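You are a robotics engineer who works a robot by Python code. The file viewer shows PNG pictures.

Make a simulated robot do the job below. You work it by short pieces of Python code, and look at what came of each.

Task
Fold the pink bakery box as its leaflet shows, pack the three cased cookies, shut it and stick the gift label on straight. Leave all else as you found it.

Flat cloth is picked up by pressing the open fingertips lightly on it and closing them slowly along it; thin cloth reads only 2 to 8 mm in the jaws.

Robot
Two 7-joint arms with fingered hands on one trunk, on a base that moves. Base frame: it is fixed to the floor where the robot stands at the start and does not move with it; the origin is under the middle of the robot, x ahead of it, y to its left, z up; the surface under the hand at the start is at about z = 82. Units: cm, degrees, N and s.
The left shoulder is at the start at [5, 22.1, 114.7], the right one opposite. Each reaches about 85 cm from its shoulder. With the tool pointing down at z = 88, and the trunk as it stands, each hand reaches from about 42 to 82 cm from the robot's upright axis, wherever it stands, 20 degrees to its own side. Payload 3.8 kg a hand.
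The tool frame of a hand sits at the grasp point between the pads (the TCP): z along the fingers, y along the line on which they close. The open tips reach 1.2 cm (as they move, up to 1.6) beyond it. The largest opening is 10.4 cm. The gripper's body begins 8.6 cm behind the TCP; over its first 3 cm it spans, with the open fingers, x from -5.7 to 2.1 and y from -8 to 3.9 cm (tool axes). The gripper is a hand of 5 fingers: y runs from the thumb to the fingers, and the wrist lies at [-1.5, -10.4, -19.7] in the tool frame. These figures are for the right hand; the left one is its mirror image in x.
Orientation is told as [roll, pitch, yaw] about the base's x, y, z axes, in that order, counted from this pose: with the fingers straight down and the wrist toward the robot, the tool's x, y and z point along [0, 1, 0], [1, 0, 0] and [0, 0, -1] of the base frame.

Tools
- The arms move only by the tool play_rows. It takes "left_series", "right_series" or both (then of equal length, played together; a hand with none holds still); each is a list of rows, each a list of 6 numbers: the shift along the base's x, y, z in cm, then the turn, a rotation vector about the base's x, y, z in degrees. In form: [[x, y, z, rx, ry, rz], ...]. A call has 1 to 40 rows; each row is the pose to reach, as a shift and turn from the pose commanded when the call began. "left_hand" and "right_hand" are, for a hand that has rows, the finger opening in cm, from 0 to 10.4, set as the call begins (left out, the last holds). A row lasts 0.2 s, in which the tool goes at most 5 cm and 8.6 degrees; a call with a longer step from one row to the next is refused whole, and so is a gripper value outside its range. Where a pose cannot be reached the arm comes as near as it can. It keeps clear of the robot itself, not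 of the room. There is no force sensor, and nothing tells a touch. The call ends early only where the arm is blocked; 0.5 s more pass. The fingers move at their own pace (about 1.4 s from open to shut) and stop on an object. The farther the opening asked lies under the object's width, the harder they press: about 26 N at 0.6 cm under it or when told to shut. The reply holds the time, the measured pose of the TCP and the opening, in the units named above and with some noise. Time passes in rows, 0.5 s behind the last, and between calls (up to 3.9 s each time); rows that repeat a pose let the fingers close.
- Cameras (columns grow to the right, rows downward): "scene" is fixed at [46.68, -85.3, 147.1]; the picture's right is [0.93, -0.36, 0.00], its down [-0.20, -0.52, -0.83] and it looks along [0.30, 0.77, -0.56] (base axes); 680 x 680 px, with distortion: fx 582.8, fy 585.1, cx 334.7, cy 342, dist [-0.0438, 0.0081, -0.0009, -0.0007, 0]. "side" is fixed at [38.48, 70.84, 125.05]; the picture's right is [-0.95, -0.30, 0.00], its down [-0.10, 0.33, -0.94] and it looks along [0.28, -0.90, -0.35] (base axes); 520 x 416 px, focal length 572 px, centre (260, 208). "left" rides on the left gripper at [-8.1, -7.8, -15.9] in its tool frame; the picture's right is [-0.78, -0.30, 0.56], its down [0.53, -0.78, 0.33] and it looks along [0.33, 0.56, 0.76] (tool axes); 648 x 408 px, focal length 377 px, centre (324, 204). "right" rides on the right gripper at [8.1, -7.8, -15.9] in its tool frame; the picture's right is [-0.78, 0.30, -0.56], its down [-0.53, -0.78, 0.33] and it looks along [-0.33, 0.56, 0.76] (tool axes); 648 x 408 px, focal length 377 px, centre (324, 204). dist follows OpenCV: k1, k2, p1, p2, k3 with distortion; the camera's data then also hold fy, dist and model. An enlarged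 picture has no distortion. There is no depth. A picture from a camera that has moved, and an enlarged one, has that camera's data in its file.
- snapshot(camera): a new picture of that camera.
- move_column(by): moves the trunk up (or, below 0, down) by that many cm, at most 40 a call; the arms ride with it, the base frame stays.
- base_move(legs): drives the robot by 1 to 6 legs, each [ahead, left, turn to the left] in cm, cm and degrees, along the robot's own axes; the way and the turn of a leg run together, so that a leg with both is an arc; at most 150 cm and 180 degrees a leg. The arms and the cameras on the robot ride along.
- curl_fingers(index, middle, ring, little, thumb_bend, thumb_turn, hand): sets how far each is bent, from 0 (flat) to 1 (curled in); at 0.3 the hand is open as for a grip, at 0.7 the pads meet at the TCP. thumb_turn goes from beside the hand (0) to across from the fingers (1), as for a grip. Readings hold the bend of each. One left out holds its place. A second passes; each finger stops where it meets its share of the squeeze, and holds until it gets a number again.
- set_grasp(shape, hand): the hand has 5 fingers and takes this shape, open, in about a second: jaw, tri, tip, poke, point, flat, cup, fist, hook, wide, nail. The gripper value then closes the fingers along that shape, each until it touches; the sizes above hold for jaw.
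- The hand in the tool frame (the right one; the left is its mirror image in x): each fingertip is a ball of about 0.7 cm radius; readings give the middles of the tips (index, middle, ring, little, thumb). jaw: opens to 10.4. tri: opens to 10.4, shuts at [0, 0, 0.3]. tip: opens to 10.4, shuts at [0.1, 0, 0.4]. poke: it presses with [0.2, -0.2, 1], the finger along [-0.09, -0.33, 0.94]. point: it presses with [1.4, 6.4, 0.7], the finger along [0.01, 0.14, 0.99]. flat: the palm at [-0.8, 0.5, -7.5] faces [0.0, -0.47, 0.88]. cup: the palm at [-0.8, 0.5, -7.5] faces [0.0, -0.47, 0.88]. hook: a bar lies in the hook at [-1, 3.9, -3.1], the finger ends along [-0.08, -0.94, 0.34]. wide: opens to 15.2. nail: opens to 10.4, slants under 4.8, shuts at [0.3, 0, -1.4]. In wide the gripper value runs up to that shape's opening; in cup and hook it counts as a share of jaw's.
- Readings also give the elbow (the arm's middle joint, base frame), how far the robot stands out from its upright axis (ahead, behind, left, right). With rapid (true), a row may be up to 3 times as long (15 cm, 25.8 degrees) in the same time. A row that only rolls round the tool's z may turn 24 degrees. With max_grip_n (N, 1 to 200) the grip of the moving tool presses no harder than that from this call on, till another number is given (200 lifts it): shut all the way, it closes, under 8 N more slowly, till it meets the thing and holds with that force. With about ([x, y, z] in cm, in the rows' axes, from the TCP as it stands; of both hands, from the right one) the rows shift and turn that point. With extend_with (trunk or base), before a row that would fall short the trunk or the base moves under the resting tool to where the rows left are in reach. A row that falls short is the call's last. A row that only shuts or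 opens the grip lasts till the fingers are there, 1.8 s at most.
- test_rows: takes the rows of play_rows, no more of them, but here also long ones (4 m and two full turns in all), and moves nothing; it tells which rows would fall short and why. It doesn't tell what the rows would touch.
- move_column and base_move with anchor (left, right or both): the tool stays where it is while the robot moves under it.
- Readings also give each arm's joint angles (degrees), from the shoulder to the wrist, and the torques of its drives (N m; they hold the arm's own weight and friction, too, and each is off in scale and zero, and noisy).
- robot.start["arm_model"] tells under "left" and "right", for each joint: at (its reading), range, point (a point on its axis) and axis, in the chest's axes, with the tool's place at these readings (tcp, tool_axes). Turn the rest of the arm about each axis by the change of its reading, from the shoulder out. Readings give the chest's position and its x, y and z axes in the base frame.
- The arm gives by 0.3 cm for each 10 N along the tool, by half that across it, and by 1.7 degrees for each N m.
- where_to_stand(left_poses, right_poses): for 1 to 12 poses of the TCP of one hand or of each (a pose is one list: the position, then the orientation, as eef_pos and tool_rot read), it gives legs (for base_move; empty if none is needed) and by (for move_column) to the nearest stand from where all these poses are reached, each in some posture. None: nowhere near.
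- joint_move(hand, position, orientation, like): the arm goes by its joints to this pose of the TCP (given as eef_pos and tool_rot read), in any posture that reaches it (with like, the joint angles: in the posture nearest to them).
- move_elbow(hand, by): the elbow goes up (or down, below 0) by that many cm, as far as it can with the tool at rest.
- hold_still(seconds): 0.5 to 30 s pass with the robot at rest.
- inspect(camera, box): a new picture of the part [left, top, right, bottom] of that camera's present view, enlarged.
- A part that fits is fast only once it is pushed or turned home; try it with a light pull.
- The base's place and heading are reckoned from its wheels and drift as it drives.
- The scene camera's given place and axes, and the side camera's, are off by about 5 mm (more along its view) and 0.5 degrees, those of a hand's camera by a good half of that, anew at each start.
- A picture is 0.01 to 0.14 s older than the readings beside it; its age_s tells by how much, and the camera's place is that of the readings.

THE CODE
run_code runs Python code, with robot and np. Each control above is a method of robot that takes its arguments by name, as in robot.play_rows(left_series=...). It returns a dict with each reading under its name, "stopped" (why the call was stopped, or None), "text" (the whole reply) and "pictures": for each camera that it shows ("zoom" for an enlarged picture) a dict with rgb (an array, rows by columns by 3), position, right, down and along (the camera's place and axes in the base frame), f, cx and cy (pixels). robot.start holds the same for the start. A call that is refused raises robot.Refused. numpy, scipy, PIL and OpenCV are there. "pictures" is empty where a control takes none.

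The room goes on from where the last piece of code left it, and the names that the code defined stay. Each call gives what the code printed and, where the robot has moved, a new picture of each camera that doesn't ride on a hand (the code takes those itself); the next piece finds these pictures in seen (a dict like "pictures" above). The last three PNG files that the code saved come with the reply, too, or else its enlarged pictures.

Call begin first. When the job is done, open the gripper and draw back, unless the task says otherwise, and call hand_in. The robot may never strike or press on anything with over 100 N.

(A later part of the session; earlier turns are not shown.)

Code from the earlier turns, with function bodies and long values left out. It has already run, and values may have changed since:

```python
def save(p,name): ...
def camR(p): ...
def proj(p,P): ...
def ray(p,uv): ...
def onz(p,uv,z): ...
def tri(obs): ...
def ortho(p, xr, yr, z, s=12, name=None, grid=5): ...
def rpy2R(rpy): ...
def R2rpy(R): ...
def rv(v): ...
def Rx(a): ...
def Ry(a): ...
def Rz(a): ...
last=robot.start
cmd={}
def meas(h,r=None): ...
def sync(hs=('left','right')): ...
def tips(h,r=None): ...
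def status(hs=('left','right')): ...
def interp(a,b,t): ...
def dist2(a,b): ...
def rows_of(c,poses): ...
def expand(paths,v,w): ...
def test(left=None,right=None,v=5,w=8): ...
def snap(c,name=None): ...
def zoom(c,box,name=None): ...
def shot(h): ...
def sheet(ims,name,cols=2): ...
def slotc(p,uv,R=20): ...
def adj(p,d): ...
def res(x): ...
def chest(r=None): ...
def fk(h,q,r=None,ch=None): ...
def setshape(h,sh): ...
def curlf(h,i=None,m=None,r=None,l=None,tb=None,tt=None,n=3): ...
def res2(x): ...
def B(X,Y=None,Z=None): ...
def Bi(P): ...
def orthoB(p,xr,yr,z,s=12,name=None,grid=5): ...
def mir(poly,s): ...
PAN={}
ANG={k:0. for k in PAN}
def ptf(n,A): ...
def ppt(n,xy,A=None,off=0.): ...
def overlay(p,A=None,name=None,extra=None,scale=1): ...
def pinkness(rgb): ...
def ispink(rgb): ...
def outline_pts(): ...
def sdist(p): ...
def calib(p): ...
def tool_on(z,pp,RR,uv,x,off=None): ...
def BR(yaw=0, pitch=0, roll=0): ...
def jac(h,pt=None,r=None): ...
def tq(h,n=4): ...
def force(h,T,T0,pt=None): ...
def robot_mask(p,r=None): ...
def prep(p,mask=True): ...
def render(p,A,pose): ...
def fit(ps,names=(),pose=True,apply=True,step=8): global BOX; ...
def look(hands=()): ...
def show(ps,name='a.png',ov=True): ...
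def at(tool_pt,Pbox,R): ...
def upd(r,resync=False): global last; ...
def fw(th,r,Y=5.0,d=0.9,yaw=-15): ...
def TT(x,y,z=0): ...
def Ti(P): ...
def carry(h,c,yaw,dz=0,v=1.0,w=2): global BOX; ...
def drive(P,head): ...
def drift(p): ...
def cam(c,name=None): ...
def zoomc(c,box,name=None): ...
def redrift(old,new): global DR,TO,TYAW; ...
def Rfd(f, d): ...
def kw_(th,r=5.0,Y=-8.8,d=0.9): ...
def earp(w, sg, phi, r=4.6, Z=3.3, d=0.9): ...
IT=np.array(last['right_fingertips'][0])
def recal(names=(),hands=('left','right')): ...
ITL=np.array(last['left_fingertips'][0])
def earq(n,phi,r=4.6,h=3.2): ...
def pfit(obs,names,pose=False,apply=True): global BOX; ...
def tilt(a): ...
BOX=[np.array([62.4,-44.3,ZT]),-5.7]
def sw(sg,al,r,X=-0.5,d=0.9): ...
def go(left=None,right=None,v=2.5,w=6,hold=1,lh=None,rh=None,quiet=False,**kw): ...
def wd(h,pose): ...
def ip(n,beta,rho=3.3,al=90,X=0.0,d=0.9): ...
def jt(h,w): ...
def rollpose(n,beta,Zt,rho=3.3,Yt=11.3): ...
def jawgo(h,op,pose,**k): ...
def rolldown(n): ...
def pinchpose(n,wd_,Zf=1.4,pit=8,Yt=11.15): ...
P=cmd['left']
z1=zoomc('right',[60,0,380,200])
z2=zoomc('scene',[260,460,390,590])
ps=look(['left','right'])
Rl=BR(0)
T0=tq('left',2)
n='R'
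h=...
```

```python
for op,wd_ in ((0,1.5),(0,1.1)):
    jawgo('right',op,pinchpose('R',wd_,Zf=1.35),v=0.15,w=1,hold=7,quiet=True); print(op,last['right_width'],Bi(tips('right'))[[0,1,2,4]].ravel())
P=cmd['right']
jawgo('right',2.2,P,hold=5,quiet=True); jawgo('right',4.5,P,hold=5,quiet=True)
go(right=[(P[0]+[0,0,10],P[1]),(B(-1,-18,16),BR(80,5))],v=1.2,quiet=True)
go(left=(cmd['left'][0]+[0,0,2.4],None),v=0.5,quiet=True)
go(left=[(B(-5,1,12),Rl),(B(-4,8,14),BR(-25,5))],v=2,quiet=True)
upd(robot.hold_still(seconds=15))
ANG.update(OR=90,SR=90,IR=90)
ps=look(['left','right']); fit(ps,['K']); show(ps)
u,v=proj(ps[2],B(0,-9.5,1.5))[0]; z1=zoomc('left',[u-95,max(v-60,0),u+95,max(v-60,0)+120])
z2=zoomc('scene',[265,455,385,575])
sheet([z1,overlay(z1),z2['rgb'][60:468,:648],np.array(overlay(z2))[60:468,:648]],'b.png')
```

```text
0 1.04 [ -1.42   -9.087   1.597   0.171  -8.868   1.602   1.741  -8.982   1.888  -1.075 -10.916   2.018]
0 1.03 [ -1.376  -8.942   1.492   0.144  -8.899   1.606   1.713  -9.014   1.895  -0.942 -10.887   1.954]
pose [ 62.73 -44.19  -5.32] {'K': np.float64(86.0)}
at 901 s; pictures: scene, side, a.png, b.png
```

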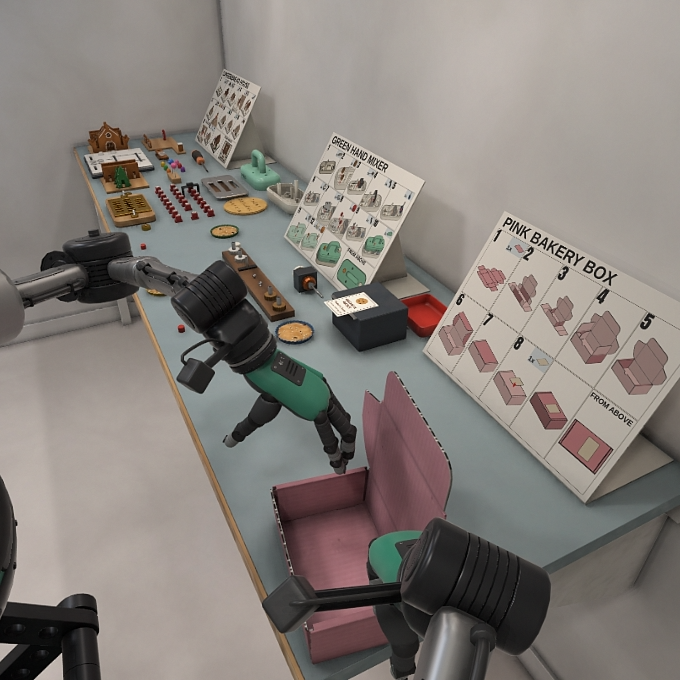

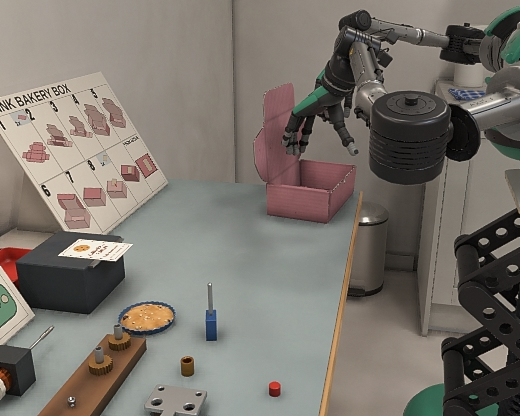

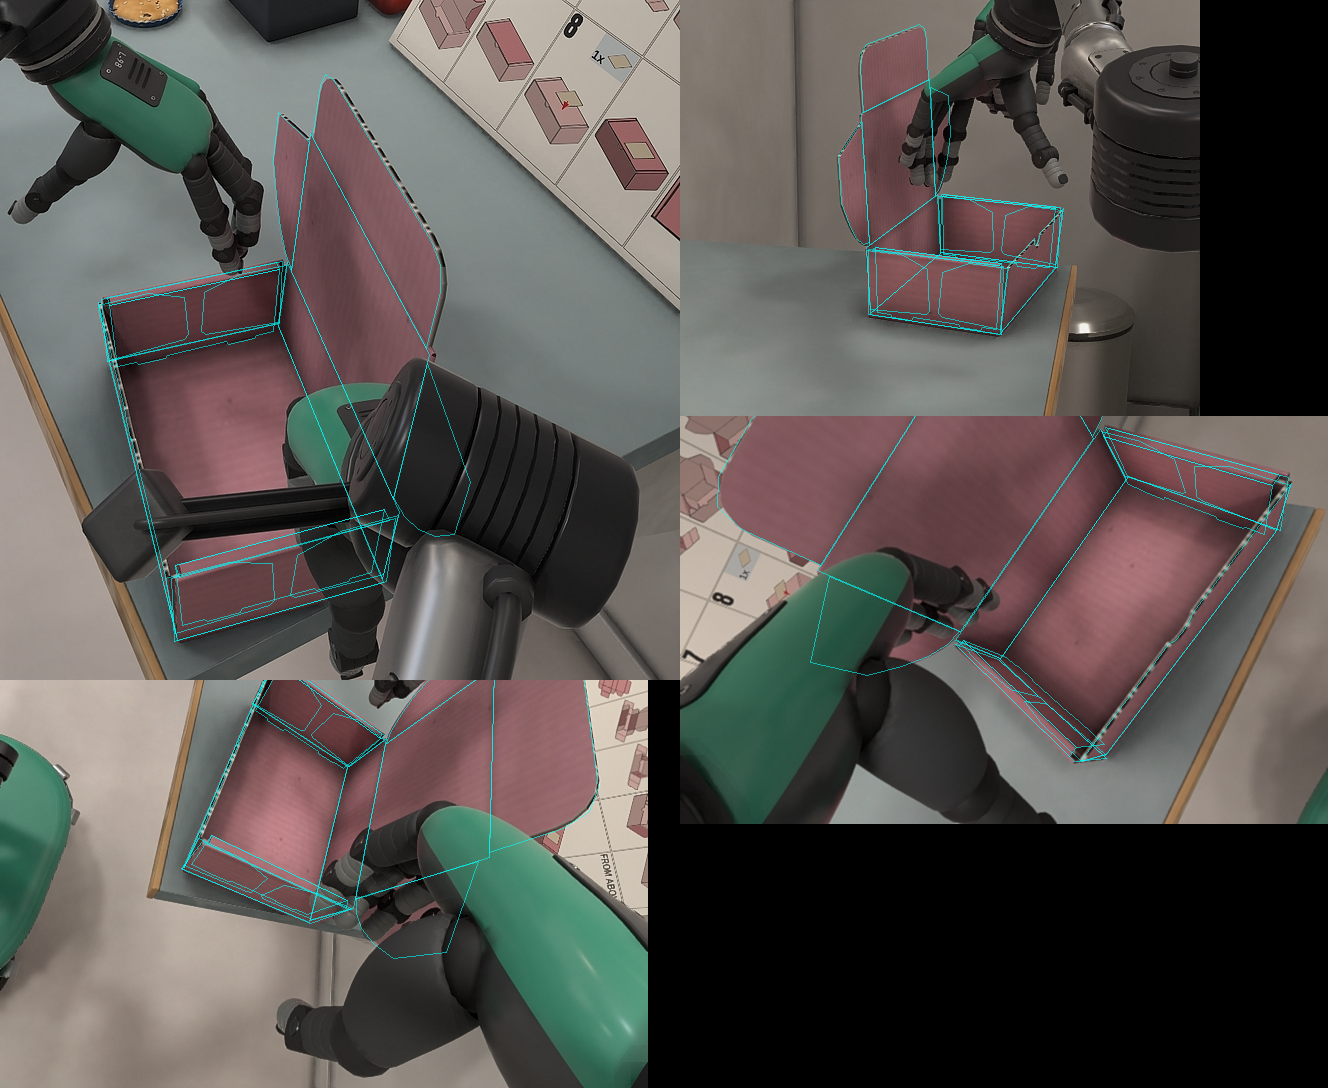

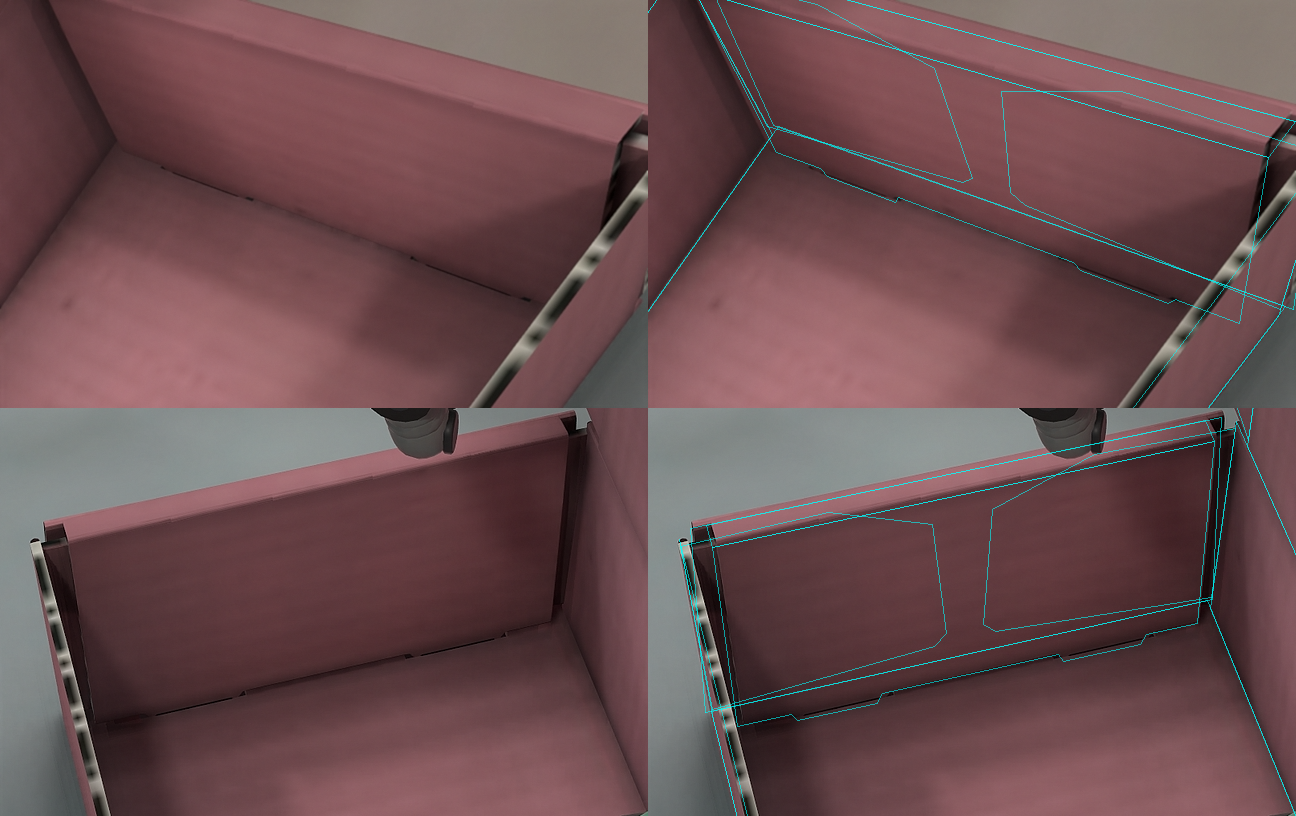

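```python
Ra=BR(-75)
MTa=np.array([1.11,5.86,0.42])
go(left=[at(MTa,[-1.5,3,12],BR(-50)),at(MTa,[-1.5,2.6,10],Ra),at(MTa,[-1.5,2.6,2.2],Ra)],v=2,quiet=True); T0=tq('left',2)
go(left=at(MTa,[-1.5,2.6,-0.1],Ra),v=0.4); print(force('left',tq('left',2),T0,tips('left')[1]),Bi(tips('left')).ravel())
PT=np.array([0,-0.2,0.3])
def tk(lam,T,pit,s=4.5,Y=-2.5,K=86.5,up=0):
    A=dict(ANG); A.update(K=K,lid=lam,T=T)
    return at(PT,ppt('T',[25.45+s+up,Y],A,off=-0.1)[0],BR(0,pit))
sched=[(0,0,-15),(6,3,-18),(12,8,-24),(17,14,-30),(19,22,-36),(19,32,-43),(18,42,-50),(16,54,-57),(14,66,-63),(12,78,-69),(10,90,-75)]
app=[(B(-1,-16,26),BR(55,0)),(B(3,-6,30),BR(15,-15)),tk(0,0,-15,up=4.5)]
path=[tk(*s_) for s_ in sched]
print([wd('right',p) for p in app+path]); print(test(right=app+path))
```

```text
left pos [ 59.27 -35.96  83.3 ] rpy [  0.7  -2.1 -80.8] err [-0.13 -0.09  0.93] [-2.  -1.  -0.5] w 12.22 q [ 66.  50. -70. 112.  87. -56. -31.]
[-3.948  3.61  16.664] [-3.252  2.036  1.087 -1.727  2.539  0.876  0.086  2.848  1.467  1.421  3.569  3.376 -6.377 15.428  1.579]
[35.9, 33.8, 40.1, 38.5, 36.0, 32.7, 29.9, 28.1, 26.9, 26.7, 27.2, 28.3, 29.8, 31.8]
every row is in reach
right fingertips at the last pose, as now bent (base frame): [[64.4, -46.1, 104.0], [64.1, -47.8, 103.9], [63.7, -49.3, 104.1], [62.5, -50.7, 104.6], [62.7, -46.5, 98.1]]
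at 908 s; pictures: scene, side
```

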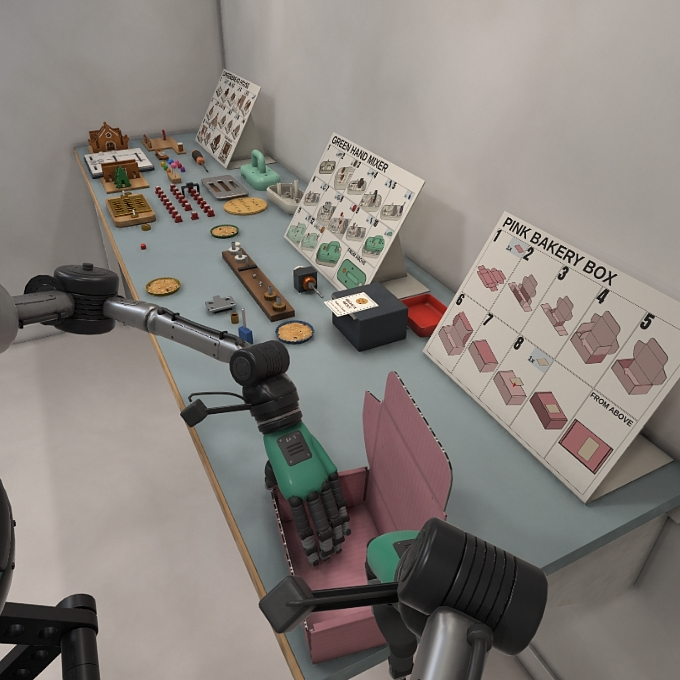

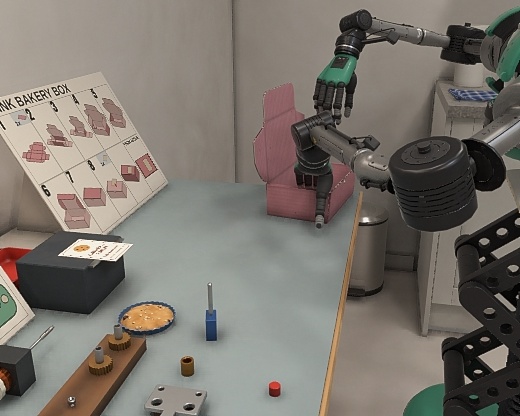

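```python
def tk(lam,T,pit,s=4.5,Y=-3.3,K=86.2,up=0):
    A=dict(ANG); A.update(K=K,lid=lam,T=T)
    return at(PT,ppt('T',[25.45+s+up,Y],A,off=-0.1)[0],BR(0,pit))
app=[(B(-1,-16,26),BR(55,0)),(B(3,-6,30),BR(15,-15)),tk(0,0,-15,up=4.5)]
go(right=app,rh=4.5,v=2,w=5)
go(right=tk(0,0,-15),v=0.8); print(Bi(tips('right')))
go(right=(None,None),rh=0,hold=8,quiet=True); print(last['right_width'],Bi(tips('right')))
ps=look(['left','right']); show(ps)
```

```text
right pos [ 70.8  -48.05 110.72] rpy [  0.2 -15.   -5.4] err [-0.07  0.21  0.15] [ 0.2 -0.  -0. ] w 4.42 q [111.  36. -79. 112.  54. -94.  77.]
right pos [ 70.56 -48.06 106.05] rpy [  0.2 -15.   -5.4] err [-0.01  0.17 -0.03] [ 0.2 -0.  -0. ] w 4.42 q [105.  38. -82. 115.  48. -92.  81.]
[[11.088 -2.523 24.406]
 [11.031 -4.283 24.53 ]
 [11.024 -5.884 24.781]
 [10.971 -7.378 25.974]
 [ 5.276 -3.165 22.95 ]]
0.0 [[ 8.651 -2.387 23.711]
 [ 8.82  -4.127 23.828]
 [ 8.719 -5.869 24.225]
 [ 8.055 -7.417 25.302]
 [ 7.482 -3.19  23.562]]
at 919 s; pictures: scene, side, a.png
```

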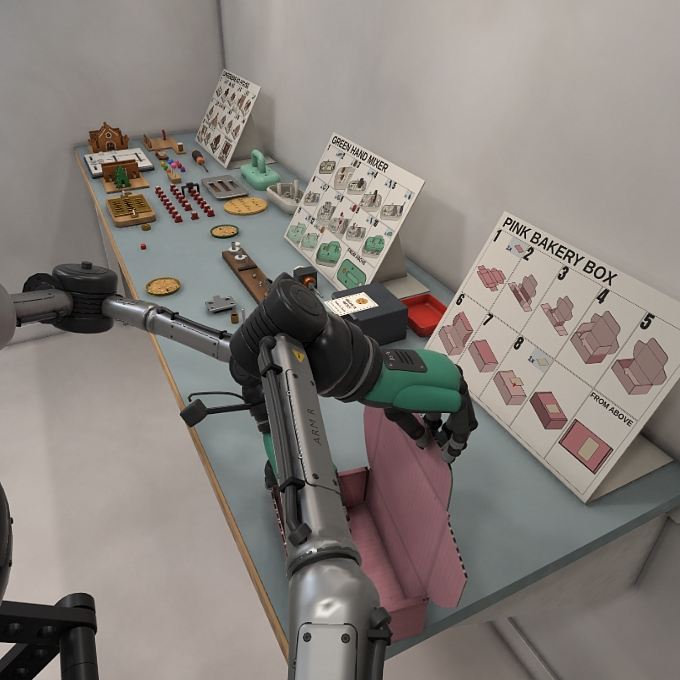

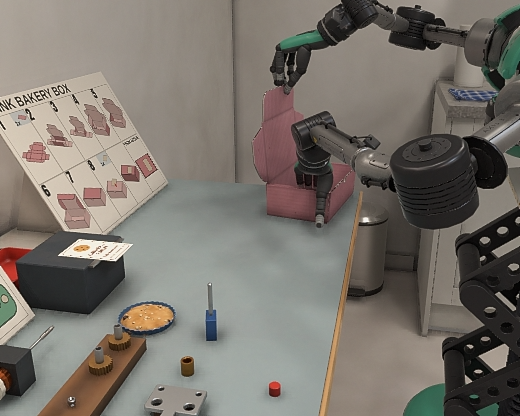

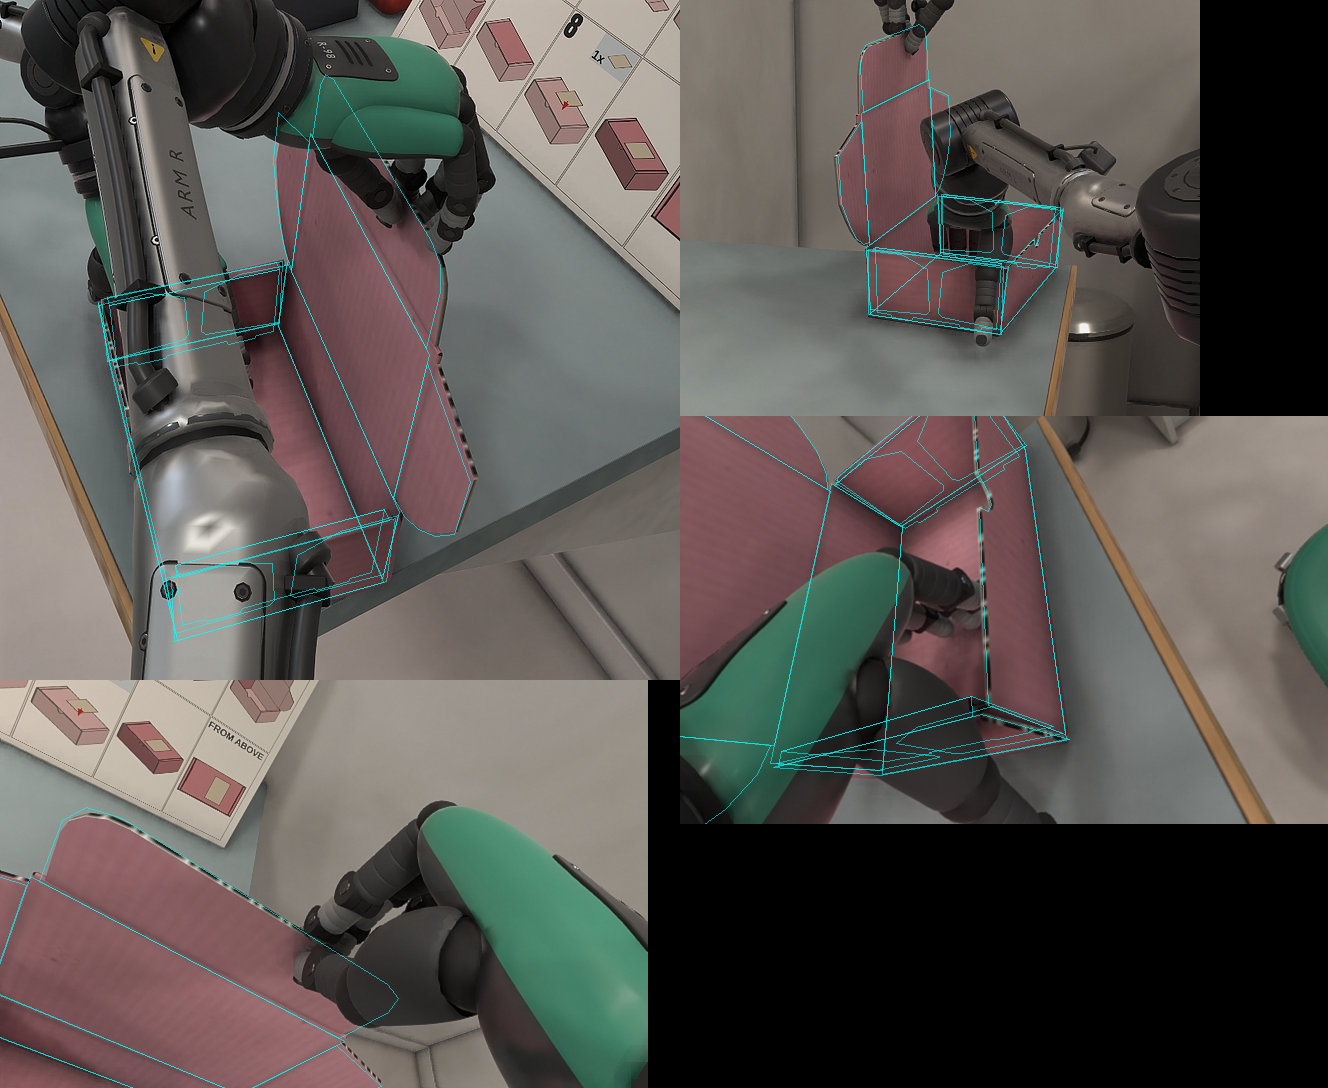

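```python
path=[tk(*s_) for s_ in sched]
go(right=path[1:6],v=0.5,w=1.5,hold=3); print(Bi(tips('right'))[[1,4]])
ANG.update(lid=19,T=32)
ps=look(['left','right']); show(ps[:2]+ps[3:])
```

```text
right pos [ 62.48 -47.3  104.76] rpy [ -0.3 -43.3  -4.3] err [-0.23  0.2   0.42] [-0.2 -0.3  0.8] w 0.0 q [ 107.   37.  -99.  142.   14. -109.  101.]
[[ 0.774 -4.091 22.791]
 [-0.292 -3.049 21.934]]
at 924 s; pictures: scene, side, a.png
```

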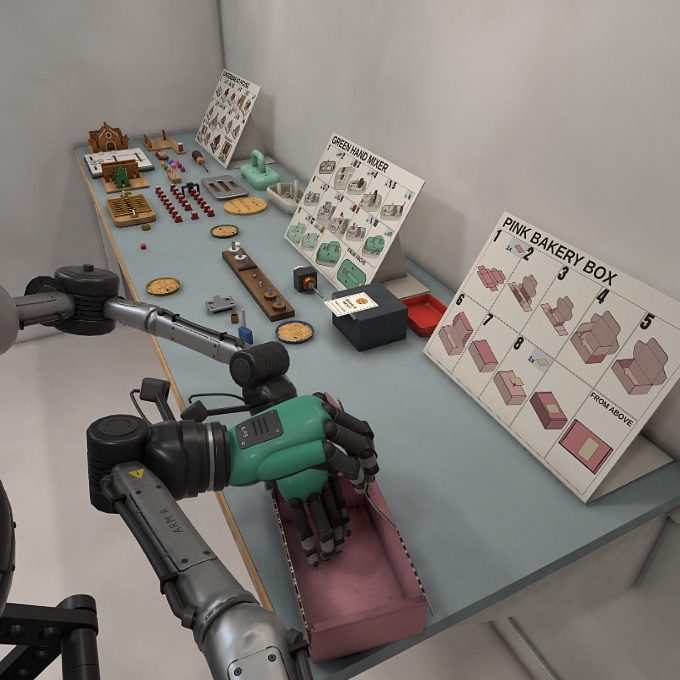

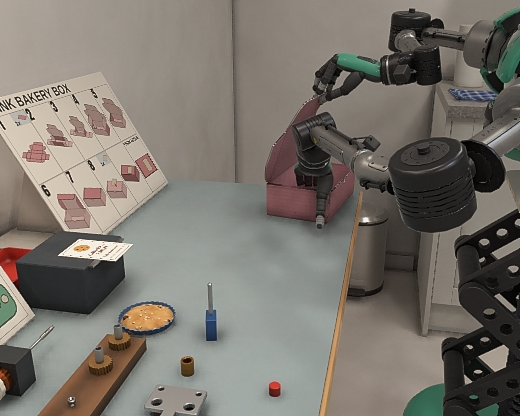

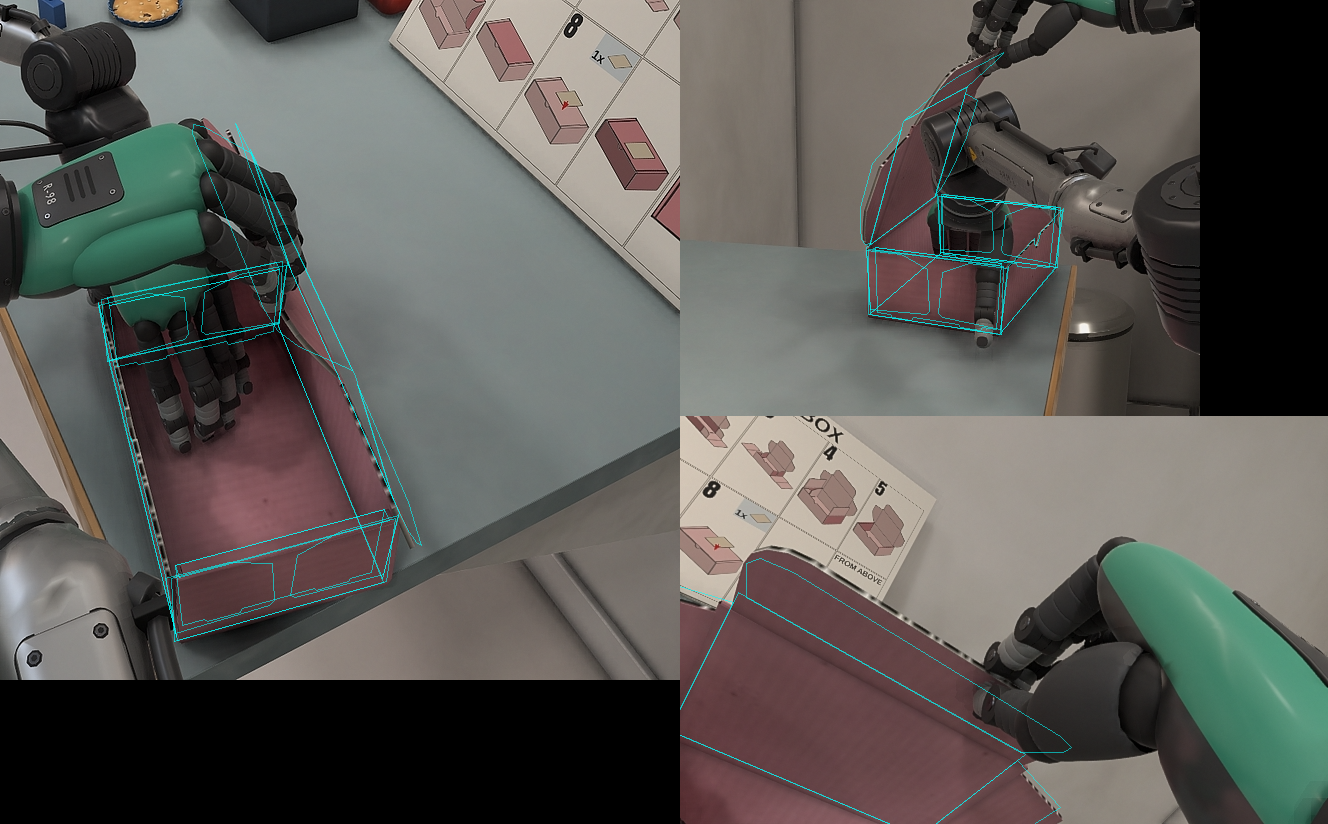

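```python
sched2=[(16,42,-48),(14,54,-56),(12,66,-63),(11,78,-70),(10,92,-76)]
go(right=[tk(*s_) for s_ in sched2],v=0.5,w=1.5,hold=6); print(Bi(tips('right'))[[1,4]])
ANG.update(lid=10,T=90)
ps=look(['left','right']); fit([ps[0],ps[1],ps[3]],['lid','T'],pose=False); show(ps[:2]+ps[3:])
```

```text
right pos [ 63.1  -47.3  101.35] rpy [  1.  -76.5  -5.9] err [-0.11  0.25  0.41] [ 0.2 -0.5  0.4] w 0.0 q [  83.   34. -112.  130.  -51. -113.   96.]
[[ 1.058 -4.153 19.622]
 [ 0.925 -2.989 18.505]]
pose [ 62.73 -44.19  -5.32] {'lid': np.float64(8.7), 'T': np.float64(88.2)}
at 931 s; pictures: scene, side, a.png
```

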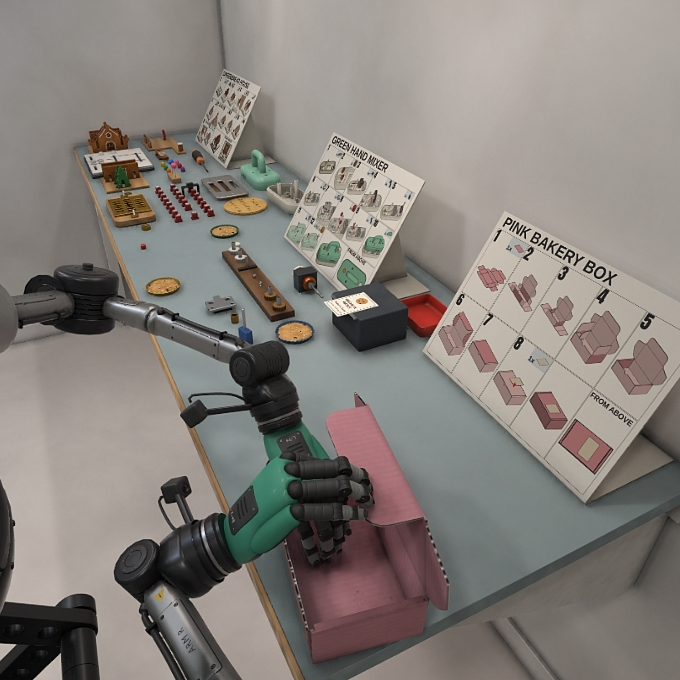

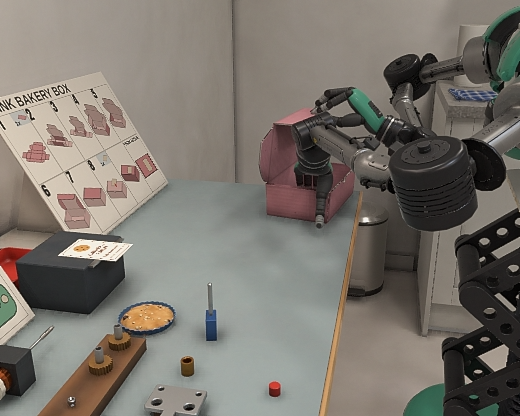

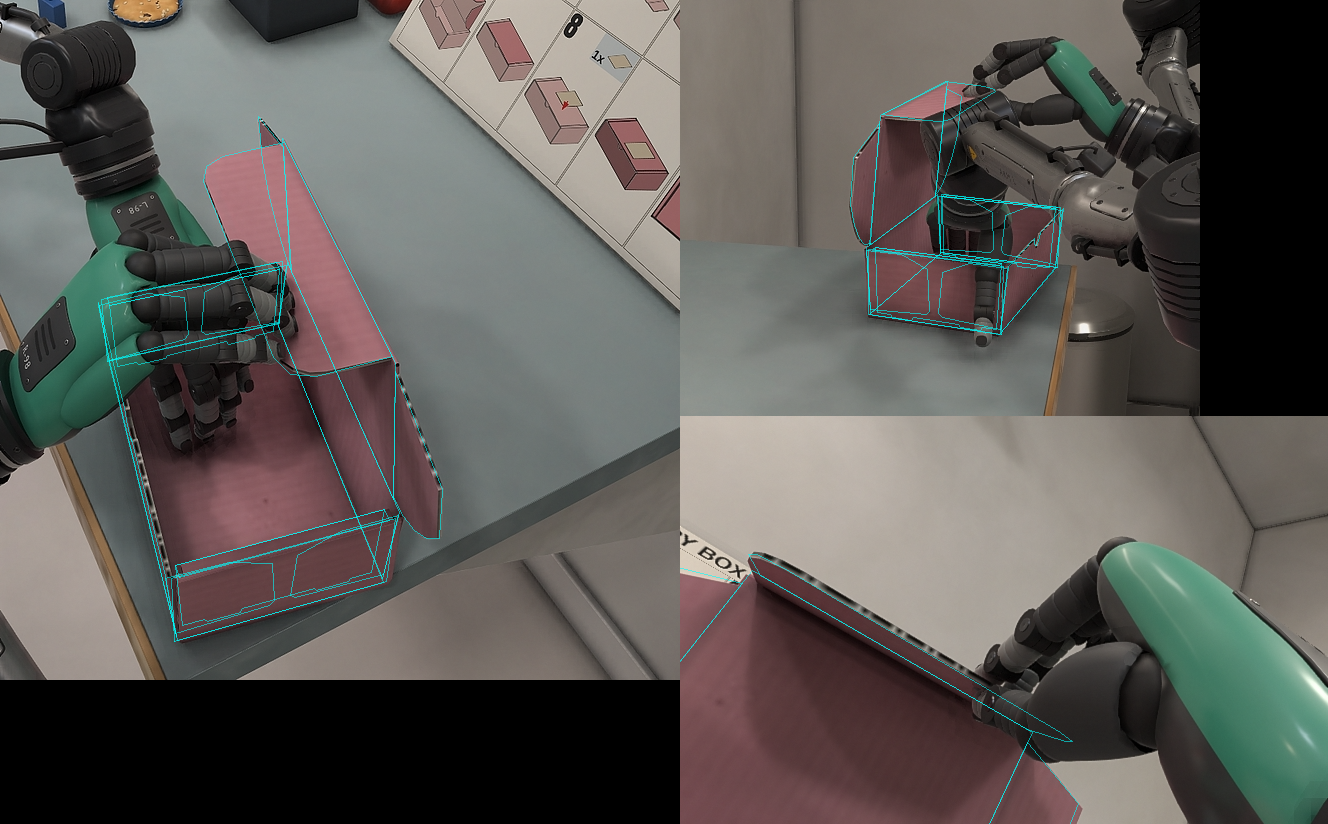

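```python
go(right=[tk(7,80,-68),tk(4,70,-60),tk(1,60,-52)],v=0.5,w=2,hold=1,quiet=True)
go(right=(None,None),rh=4.5,hold=7,quiet=True)
go(right=tk(1,60,-45,up=3.5),v=1,quiet=True)
go(right=(B(-2,-5,23),BR(8,0)),v=1.5,w=4)
ANG.update(lid=1,T=58)
ps=look(['left','right']); fit([ps[0],ps[1],ps[3]],['lid','T'],pose=False); show(ps[:2]+ps[3:])
```

```text
right pos [ 60.38 -48.76 105.13] rpy [0.  0.1 2.9] err [0.1  0.22 0.08] [-0.   0.1  0.2] w 4.55 q [  84.   36.  -53.  126.   56. -112.   69.]
pose [ 62.73 -44.19  -5.32] {'lid': np.float64(3.2), 'T': np.float64(58.2)}
at 942 s; pictures: scene, side, a.png
```

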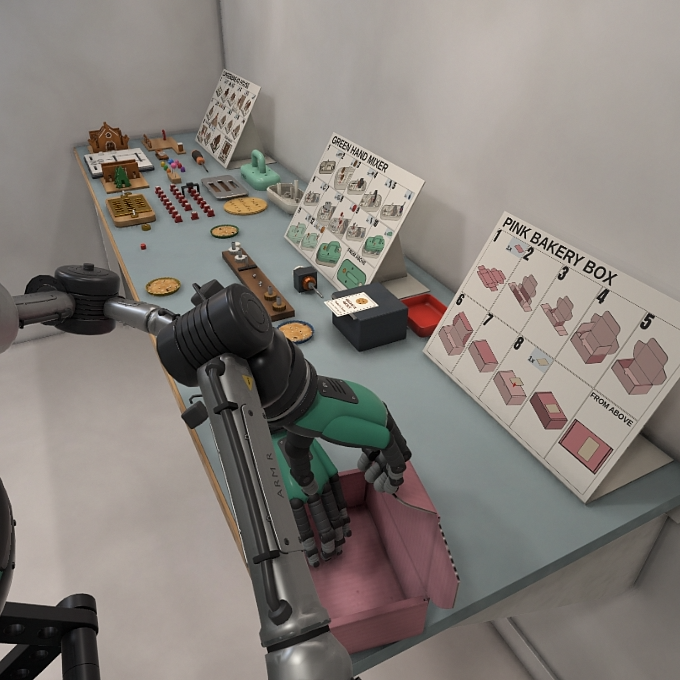

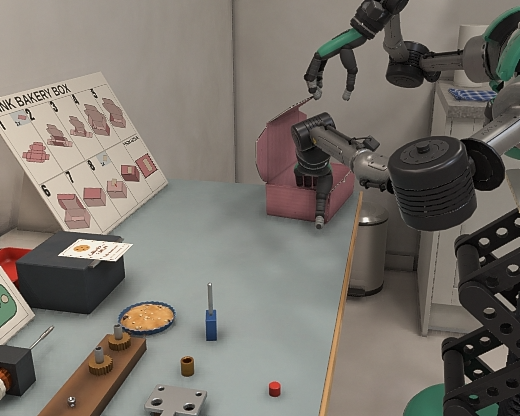

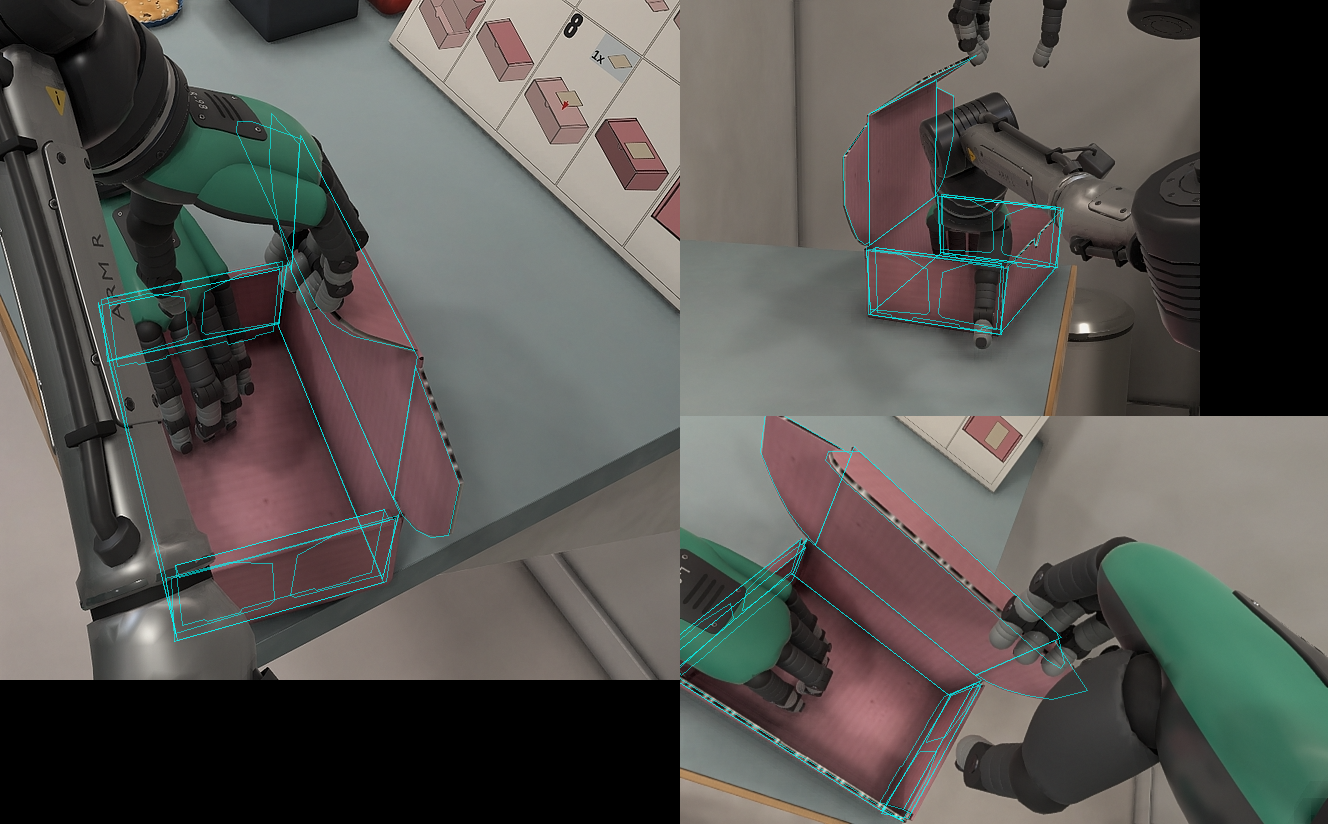

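```python
import inspect as _ins
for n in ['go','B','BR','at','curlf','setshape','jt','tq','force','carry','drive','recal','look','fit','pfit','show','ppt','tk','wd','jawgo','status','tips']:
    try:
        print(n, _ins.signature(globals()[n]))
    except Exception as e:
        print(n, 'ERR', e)
print(ANG); print(BOX)
print(status())
ps=look([])
show(ps,True)
```

```text
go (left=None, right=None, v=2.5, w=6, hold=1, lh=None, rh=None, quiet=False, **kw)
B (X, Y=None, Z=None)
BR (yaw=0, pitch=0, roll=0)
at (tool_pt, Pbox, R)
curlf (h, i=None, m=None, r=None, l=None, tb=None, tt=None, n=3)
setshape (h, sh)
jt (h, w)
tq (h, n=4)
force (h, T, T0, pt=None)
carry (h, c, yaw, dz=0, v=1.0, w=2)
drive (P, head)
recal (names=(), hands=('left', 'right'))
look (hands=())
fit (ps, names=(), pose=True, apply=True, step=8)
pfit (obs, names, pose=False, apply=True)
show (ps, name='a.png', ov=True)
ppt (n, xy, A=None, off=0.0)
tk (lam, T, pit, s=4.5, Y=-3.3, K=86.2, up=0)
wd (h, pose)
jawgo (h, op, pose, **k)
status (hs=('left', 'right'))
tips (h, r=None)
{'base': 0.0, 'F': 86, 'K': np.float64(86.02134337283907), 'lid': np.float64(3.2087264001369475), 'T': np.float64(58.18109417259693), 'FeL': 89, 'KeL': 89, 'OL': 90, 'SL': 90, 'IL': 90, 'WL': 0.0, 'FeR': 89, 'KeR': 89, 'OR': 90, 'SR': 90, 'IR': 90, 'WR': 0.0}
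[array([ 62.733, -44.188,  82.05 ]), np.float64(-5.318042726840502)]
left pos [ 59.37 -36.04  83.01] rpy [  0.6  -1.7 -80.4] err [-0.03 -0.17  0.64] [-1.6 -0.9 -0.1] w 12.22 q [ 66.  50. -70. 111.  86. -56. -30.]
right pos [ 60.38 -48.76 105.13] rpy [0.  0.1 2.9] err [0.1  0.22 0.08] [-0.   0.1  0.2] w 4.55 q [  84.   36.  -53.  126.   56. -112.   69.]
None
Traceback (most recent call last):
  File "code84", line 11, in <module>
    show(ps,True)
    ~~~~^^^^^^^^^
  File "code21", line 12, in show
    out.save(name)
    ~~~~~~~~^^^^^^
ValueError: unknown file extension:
at 942 s; pictures: 994_zoom.png, 995_zoom.png
```

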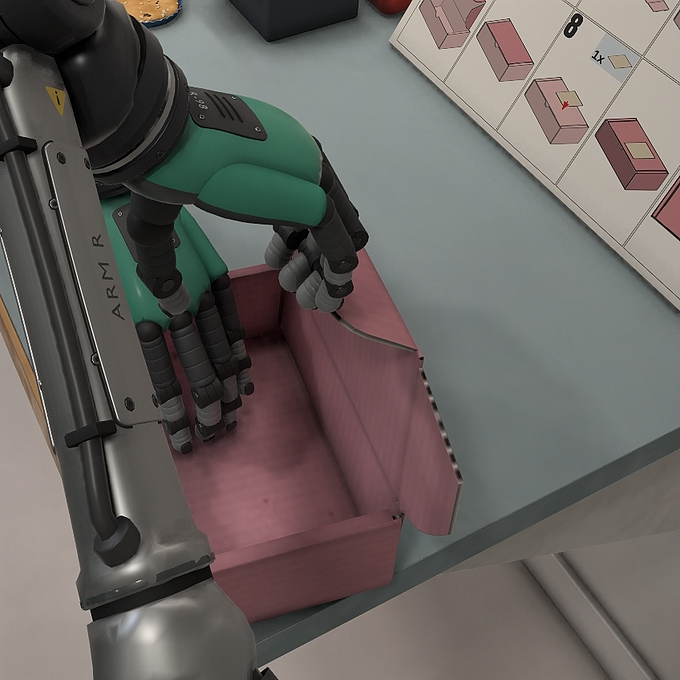

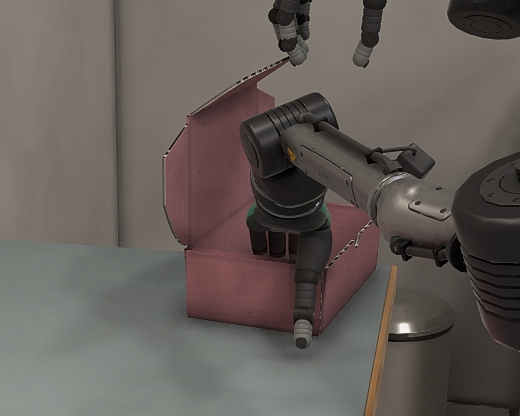

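```python
from PIL import Image
p=robot.snapshot(camera='scene')['pictures']['scene']
Image.fromarray(p['rgb']).save('a.png')
z=robot.inspect(camera='scene',box=[400,220,680,500])['pictures']['zoom']
Image.fromarray(z['rgb']).save('b.png')
p=robot.snapshot(camera='side')['pictures']['side']
Image.fromarray(p['rgb']).save('c.png')
```

```text
at 942 s; pictures: a.png, b.png, c.png
```

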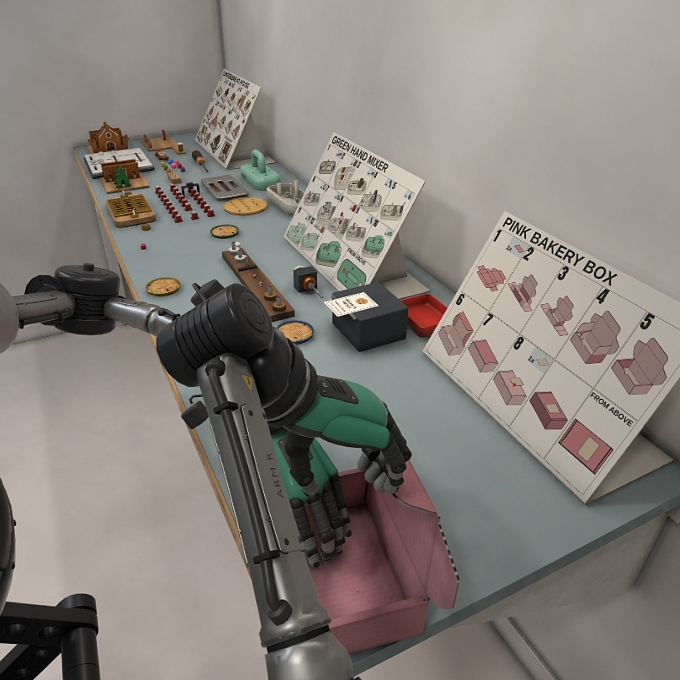

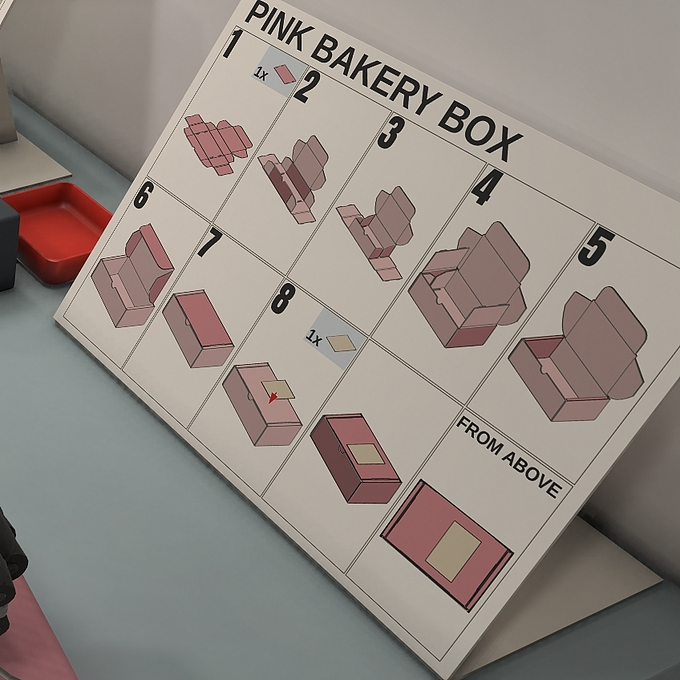

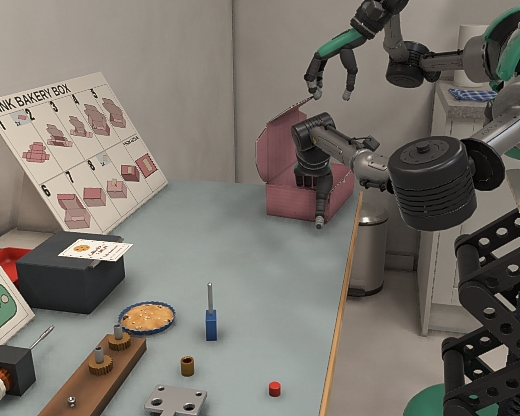

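```python
print(PAN['WR']); print(PAN['T']); print(PAN['lid']); print(IT,ITL)
z=zoomc('side',[240,100,330,190]); Image.fromarray(z['rgb']).resize((900,900)).save('a.png')
z=zoomc('scene',[380,480,500,640]); Image.fromarray(z['rgb']).save('b.png')
for yaw in (80,90,100,110):
    for P in ([9.5,-13,11.8],[2,-8,11.8],[9.5,-15,24]):
        ps_=at(IT,P,BR(yaw,0))
        print(yaw,P,wd('right',ps_),test(right=[(B(-2,-8,27),BR(8,0)),(B(2,-20,27),BR(60,0)),at(IT,[9.5,-15,24],BR(yaw,0)),ps_]).split('\n')[0][:150])
```

```text
('lid', (0, -9.2), (-1, 0, 0), [(13.2, -9.2), (13.5, -10.6), (14.5, -12.1), (16.2, -13.6), (18.5, -14.95), (22.8, -14.95), (24.7, -9.2)])
('lid', (25.45, 0), (0, -1, 0), [(25.45, -8.8), (25.45, 8.8), (29.6, 8.8), (30.85, 8.25), (31.35, 7), (31.35, -7), (30.85, -8.25), (29.6, -8.8)])
('K', (13, 0), (0, -1, 0), [(13, -9.2), (13, 9.2), (25.45, 9.2), (25.45, -9.2)])
[ 1.21  9.6  -2.53] [-1.21  9.59 -2.44]
80 [9.5, -13, 11.8] 48.2 every row is in reach
80 [2, -8, 11.8] 40.1 every row is in reach
80 [9.5, -15, 24] 49.6 every row is in reach
90 [9.5, -13, 11.8] 51.6 every row is in reach
90 [2, -8, 11.8] 43.6 every row is in reach
90 [9.5, -15, 24] 52.9 every row is in reach
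100 [9.5, -13, 11.8] 54.9 every row is in reach
100 [2, -8, 11.8] 46.9 every row is in reach
100 [9.5, -15, 24] 56.1 every row is in reach
110 [9.5, -13, 11.8] 57.9 every row is in reach
110 [2, -8, 11.8] 50.1 every row is in reach
110 [9.5, -15, 24] 59.0 every row is in reach
at 942 s; pictures: scene, side, a.png, b.png
```

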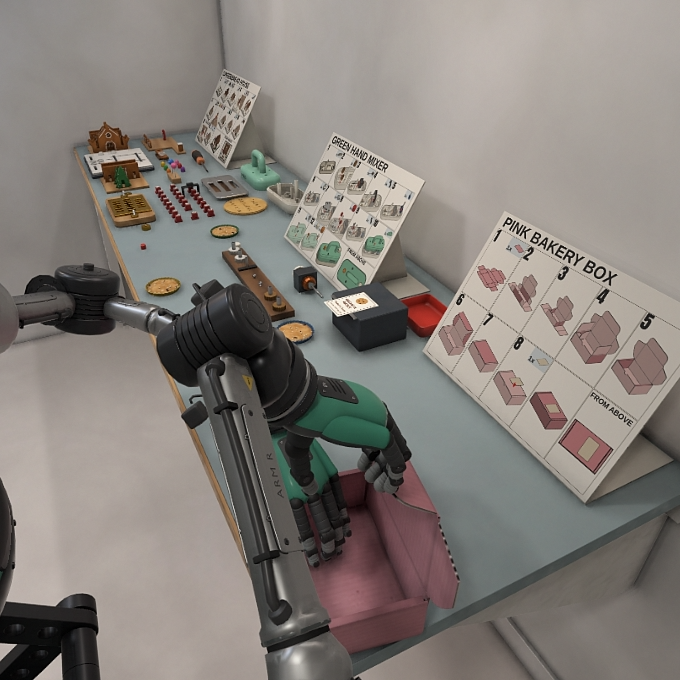

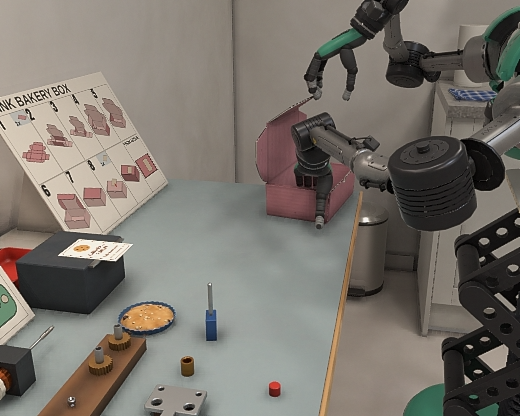

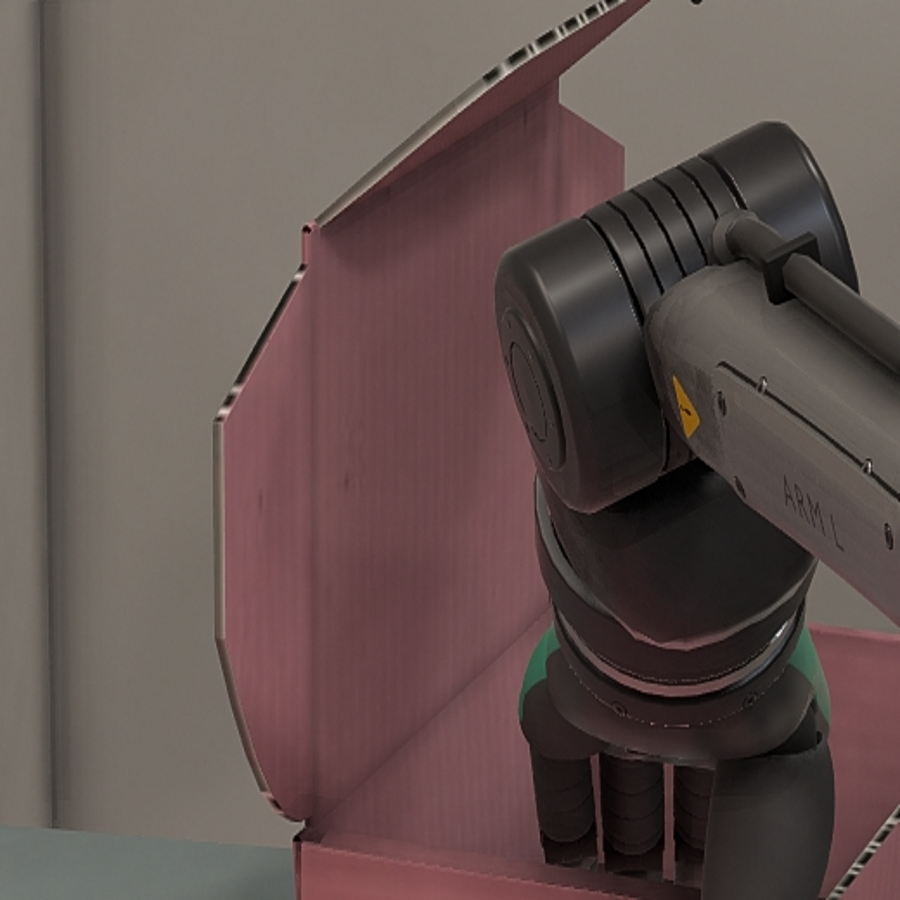

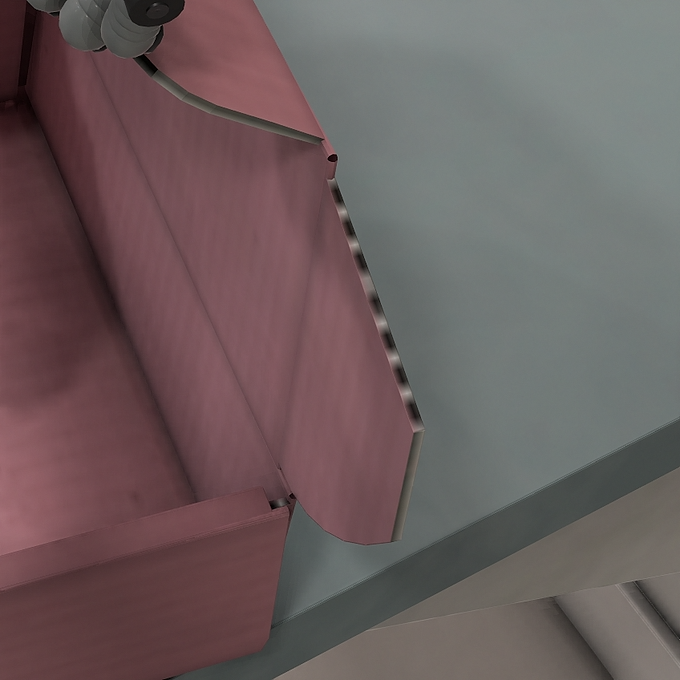

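```python
go(right=(B(-2,-9,27),BR(8,0)),v=2.5)
curlf('right',0,1,1,1,1.0,0.58)
go(right=[(B(2,-21,27),BR(60,0)),at(IT,[10,-14.5,24],BR(95,0)),at(IT,[9.6,-13.6,12],BR(95,0))],v=3,w=7)
print(Bi(np.array(tips('right'))).round(2) if np.array(tips('right')).ndim==2 else tips('right'))
ps=look(['right']); show(ps)
```

```text
right pos [ 59.9  -52.7  109.17] rpy [0.  0.1 2.9] err [-0.01  0.26  0.12] [-0.   0.1  0.2] w 4.55 q [  94.   46.  -56.  127.   69. -107.   68.]
right [0.0, 1.0, 1.0, 0.95, 1.0, 0.81] [[1.19, 9.63, -2.48], [-0.91, -0.73, -5.79], [-2.49, -0.98, -6.36], [-3.44, -1.67, -5.93], [2.37, 3.6, -3.46]]
right pos [ 72.19 -68.02  91.69] rpy [ 0.1 -0.1 89.6] err [0.   0.21 0.17] [ 0.1  0.1 -0.1] w 4.72 q [ 71.  49. -49.  73. 102. -90. -70.]
[[  9.74 -13.44  12.08]
 [ 12.6  -23.51  15.43]
 [ 14.15 -23.58  15.94]
 [ 15.37 -23.61  16.24]
 [  8.96 -19.47  13.11]]
at 951 s; pictures: scene, side, a.png
```

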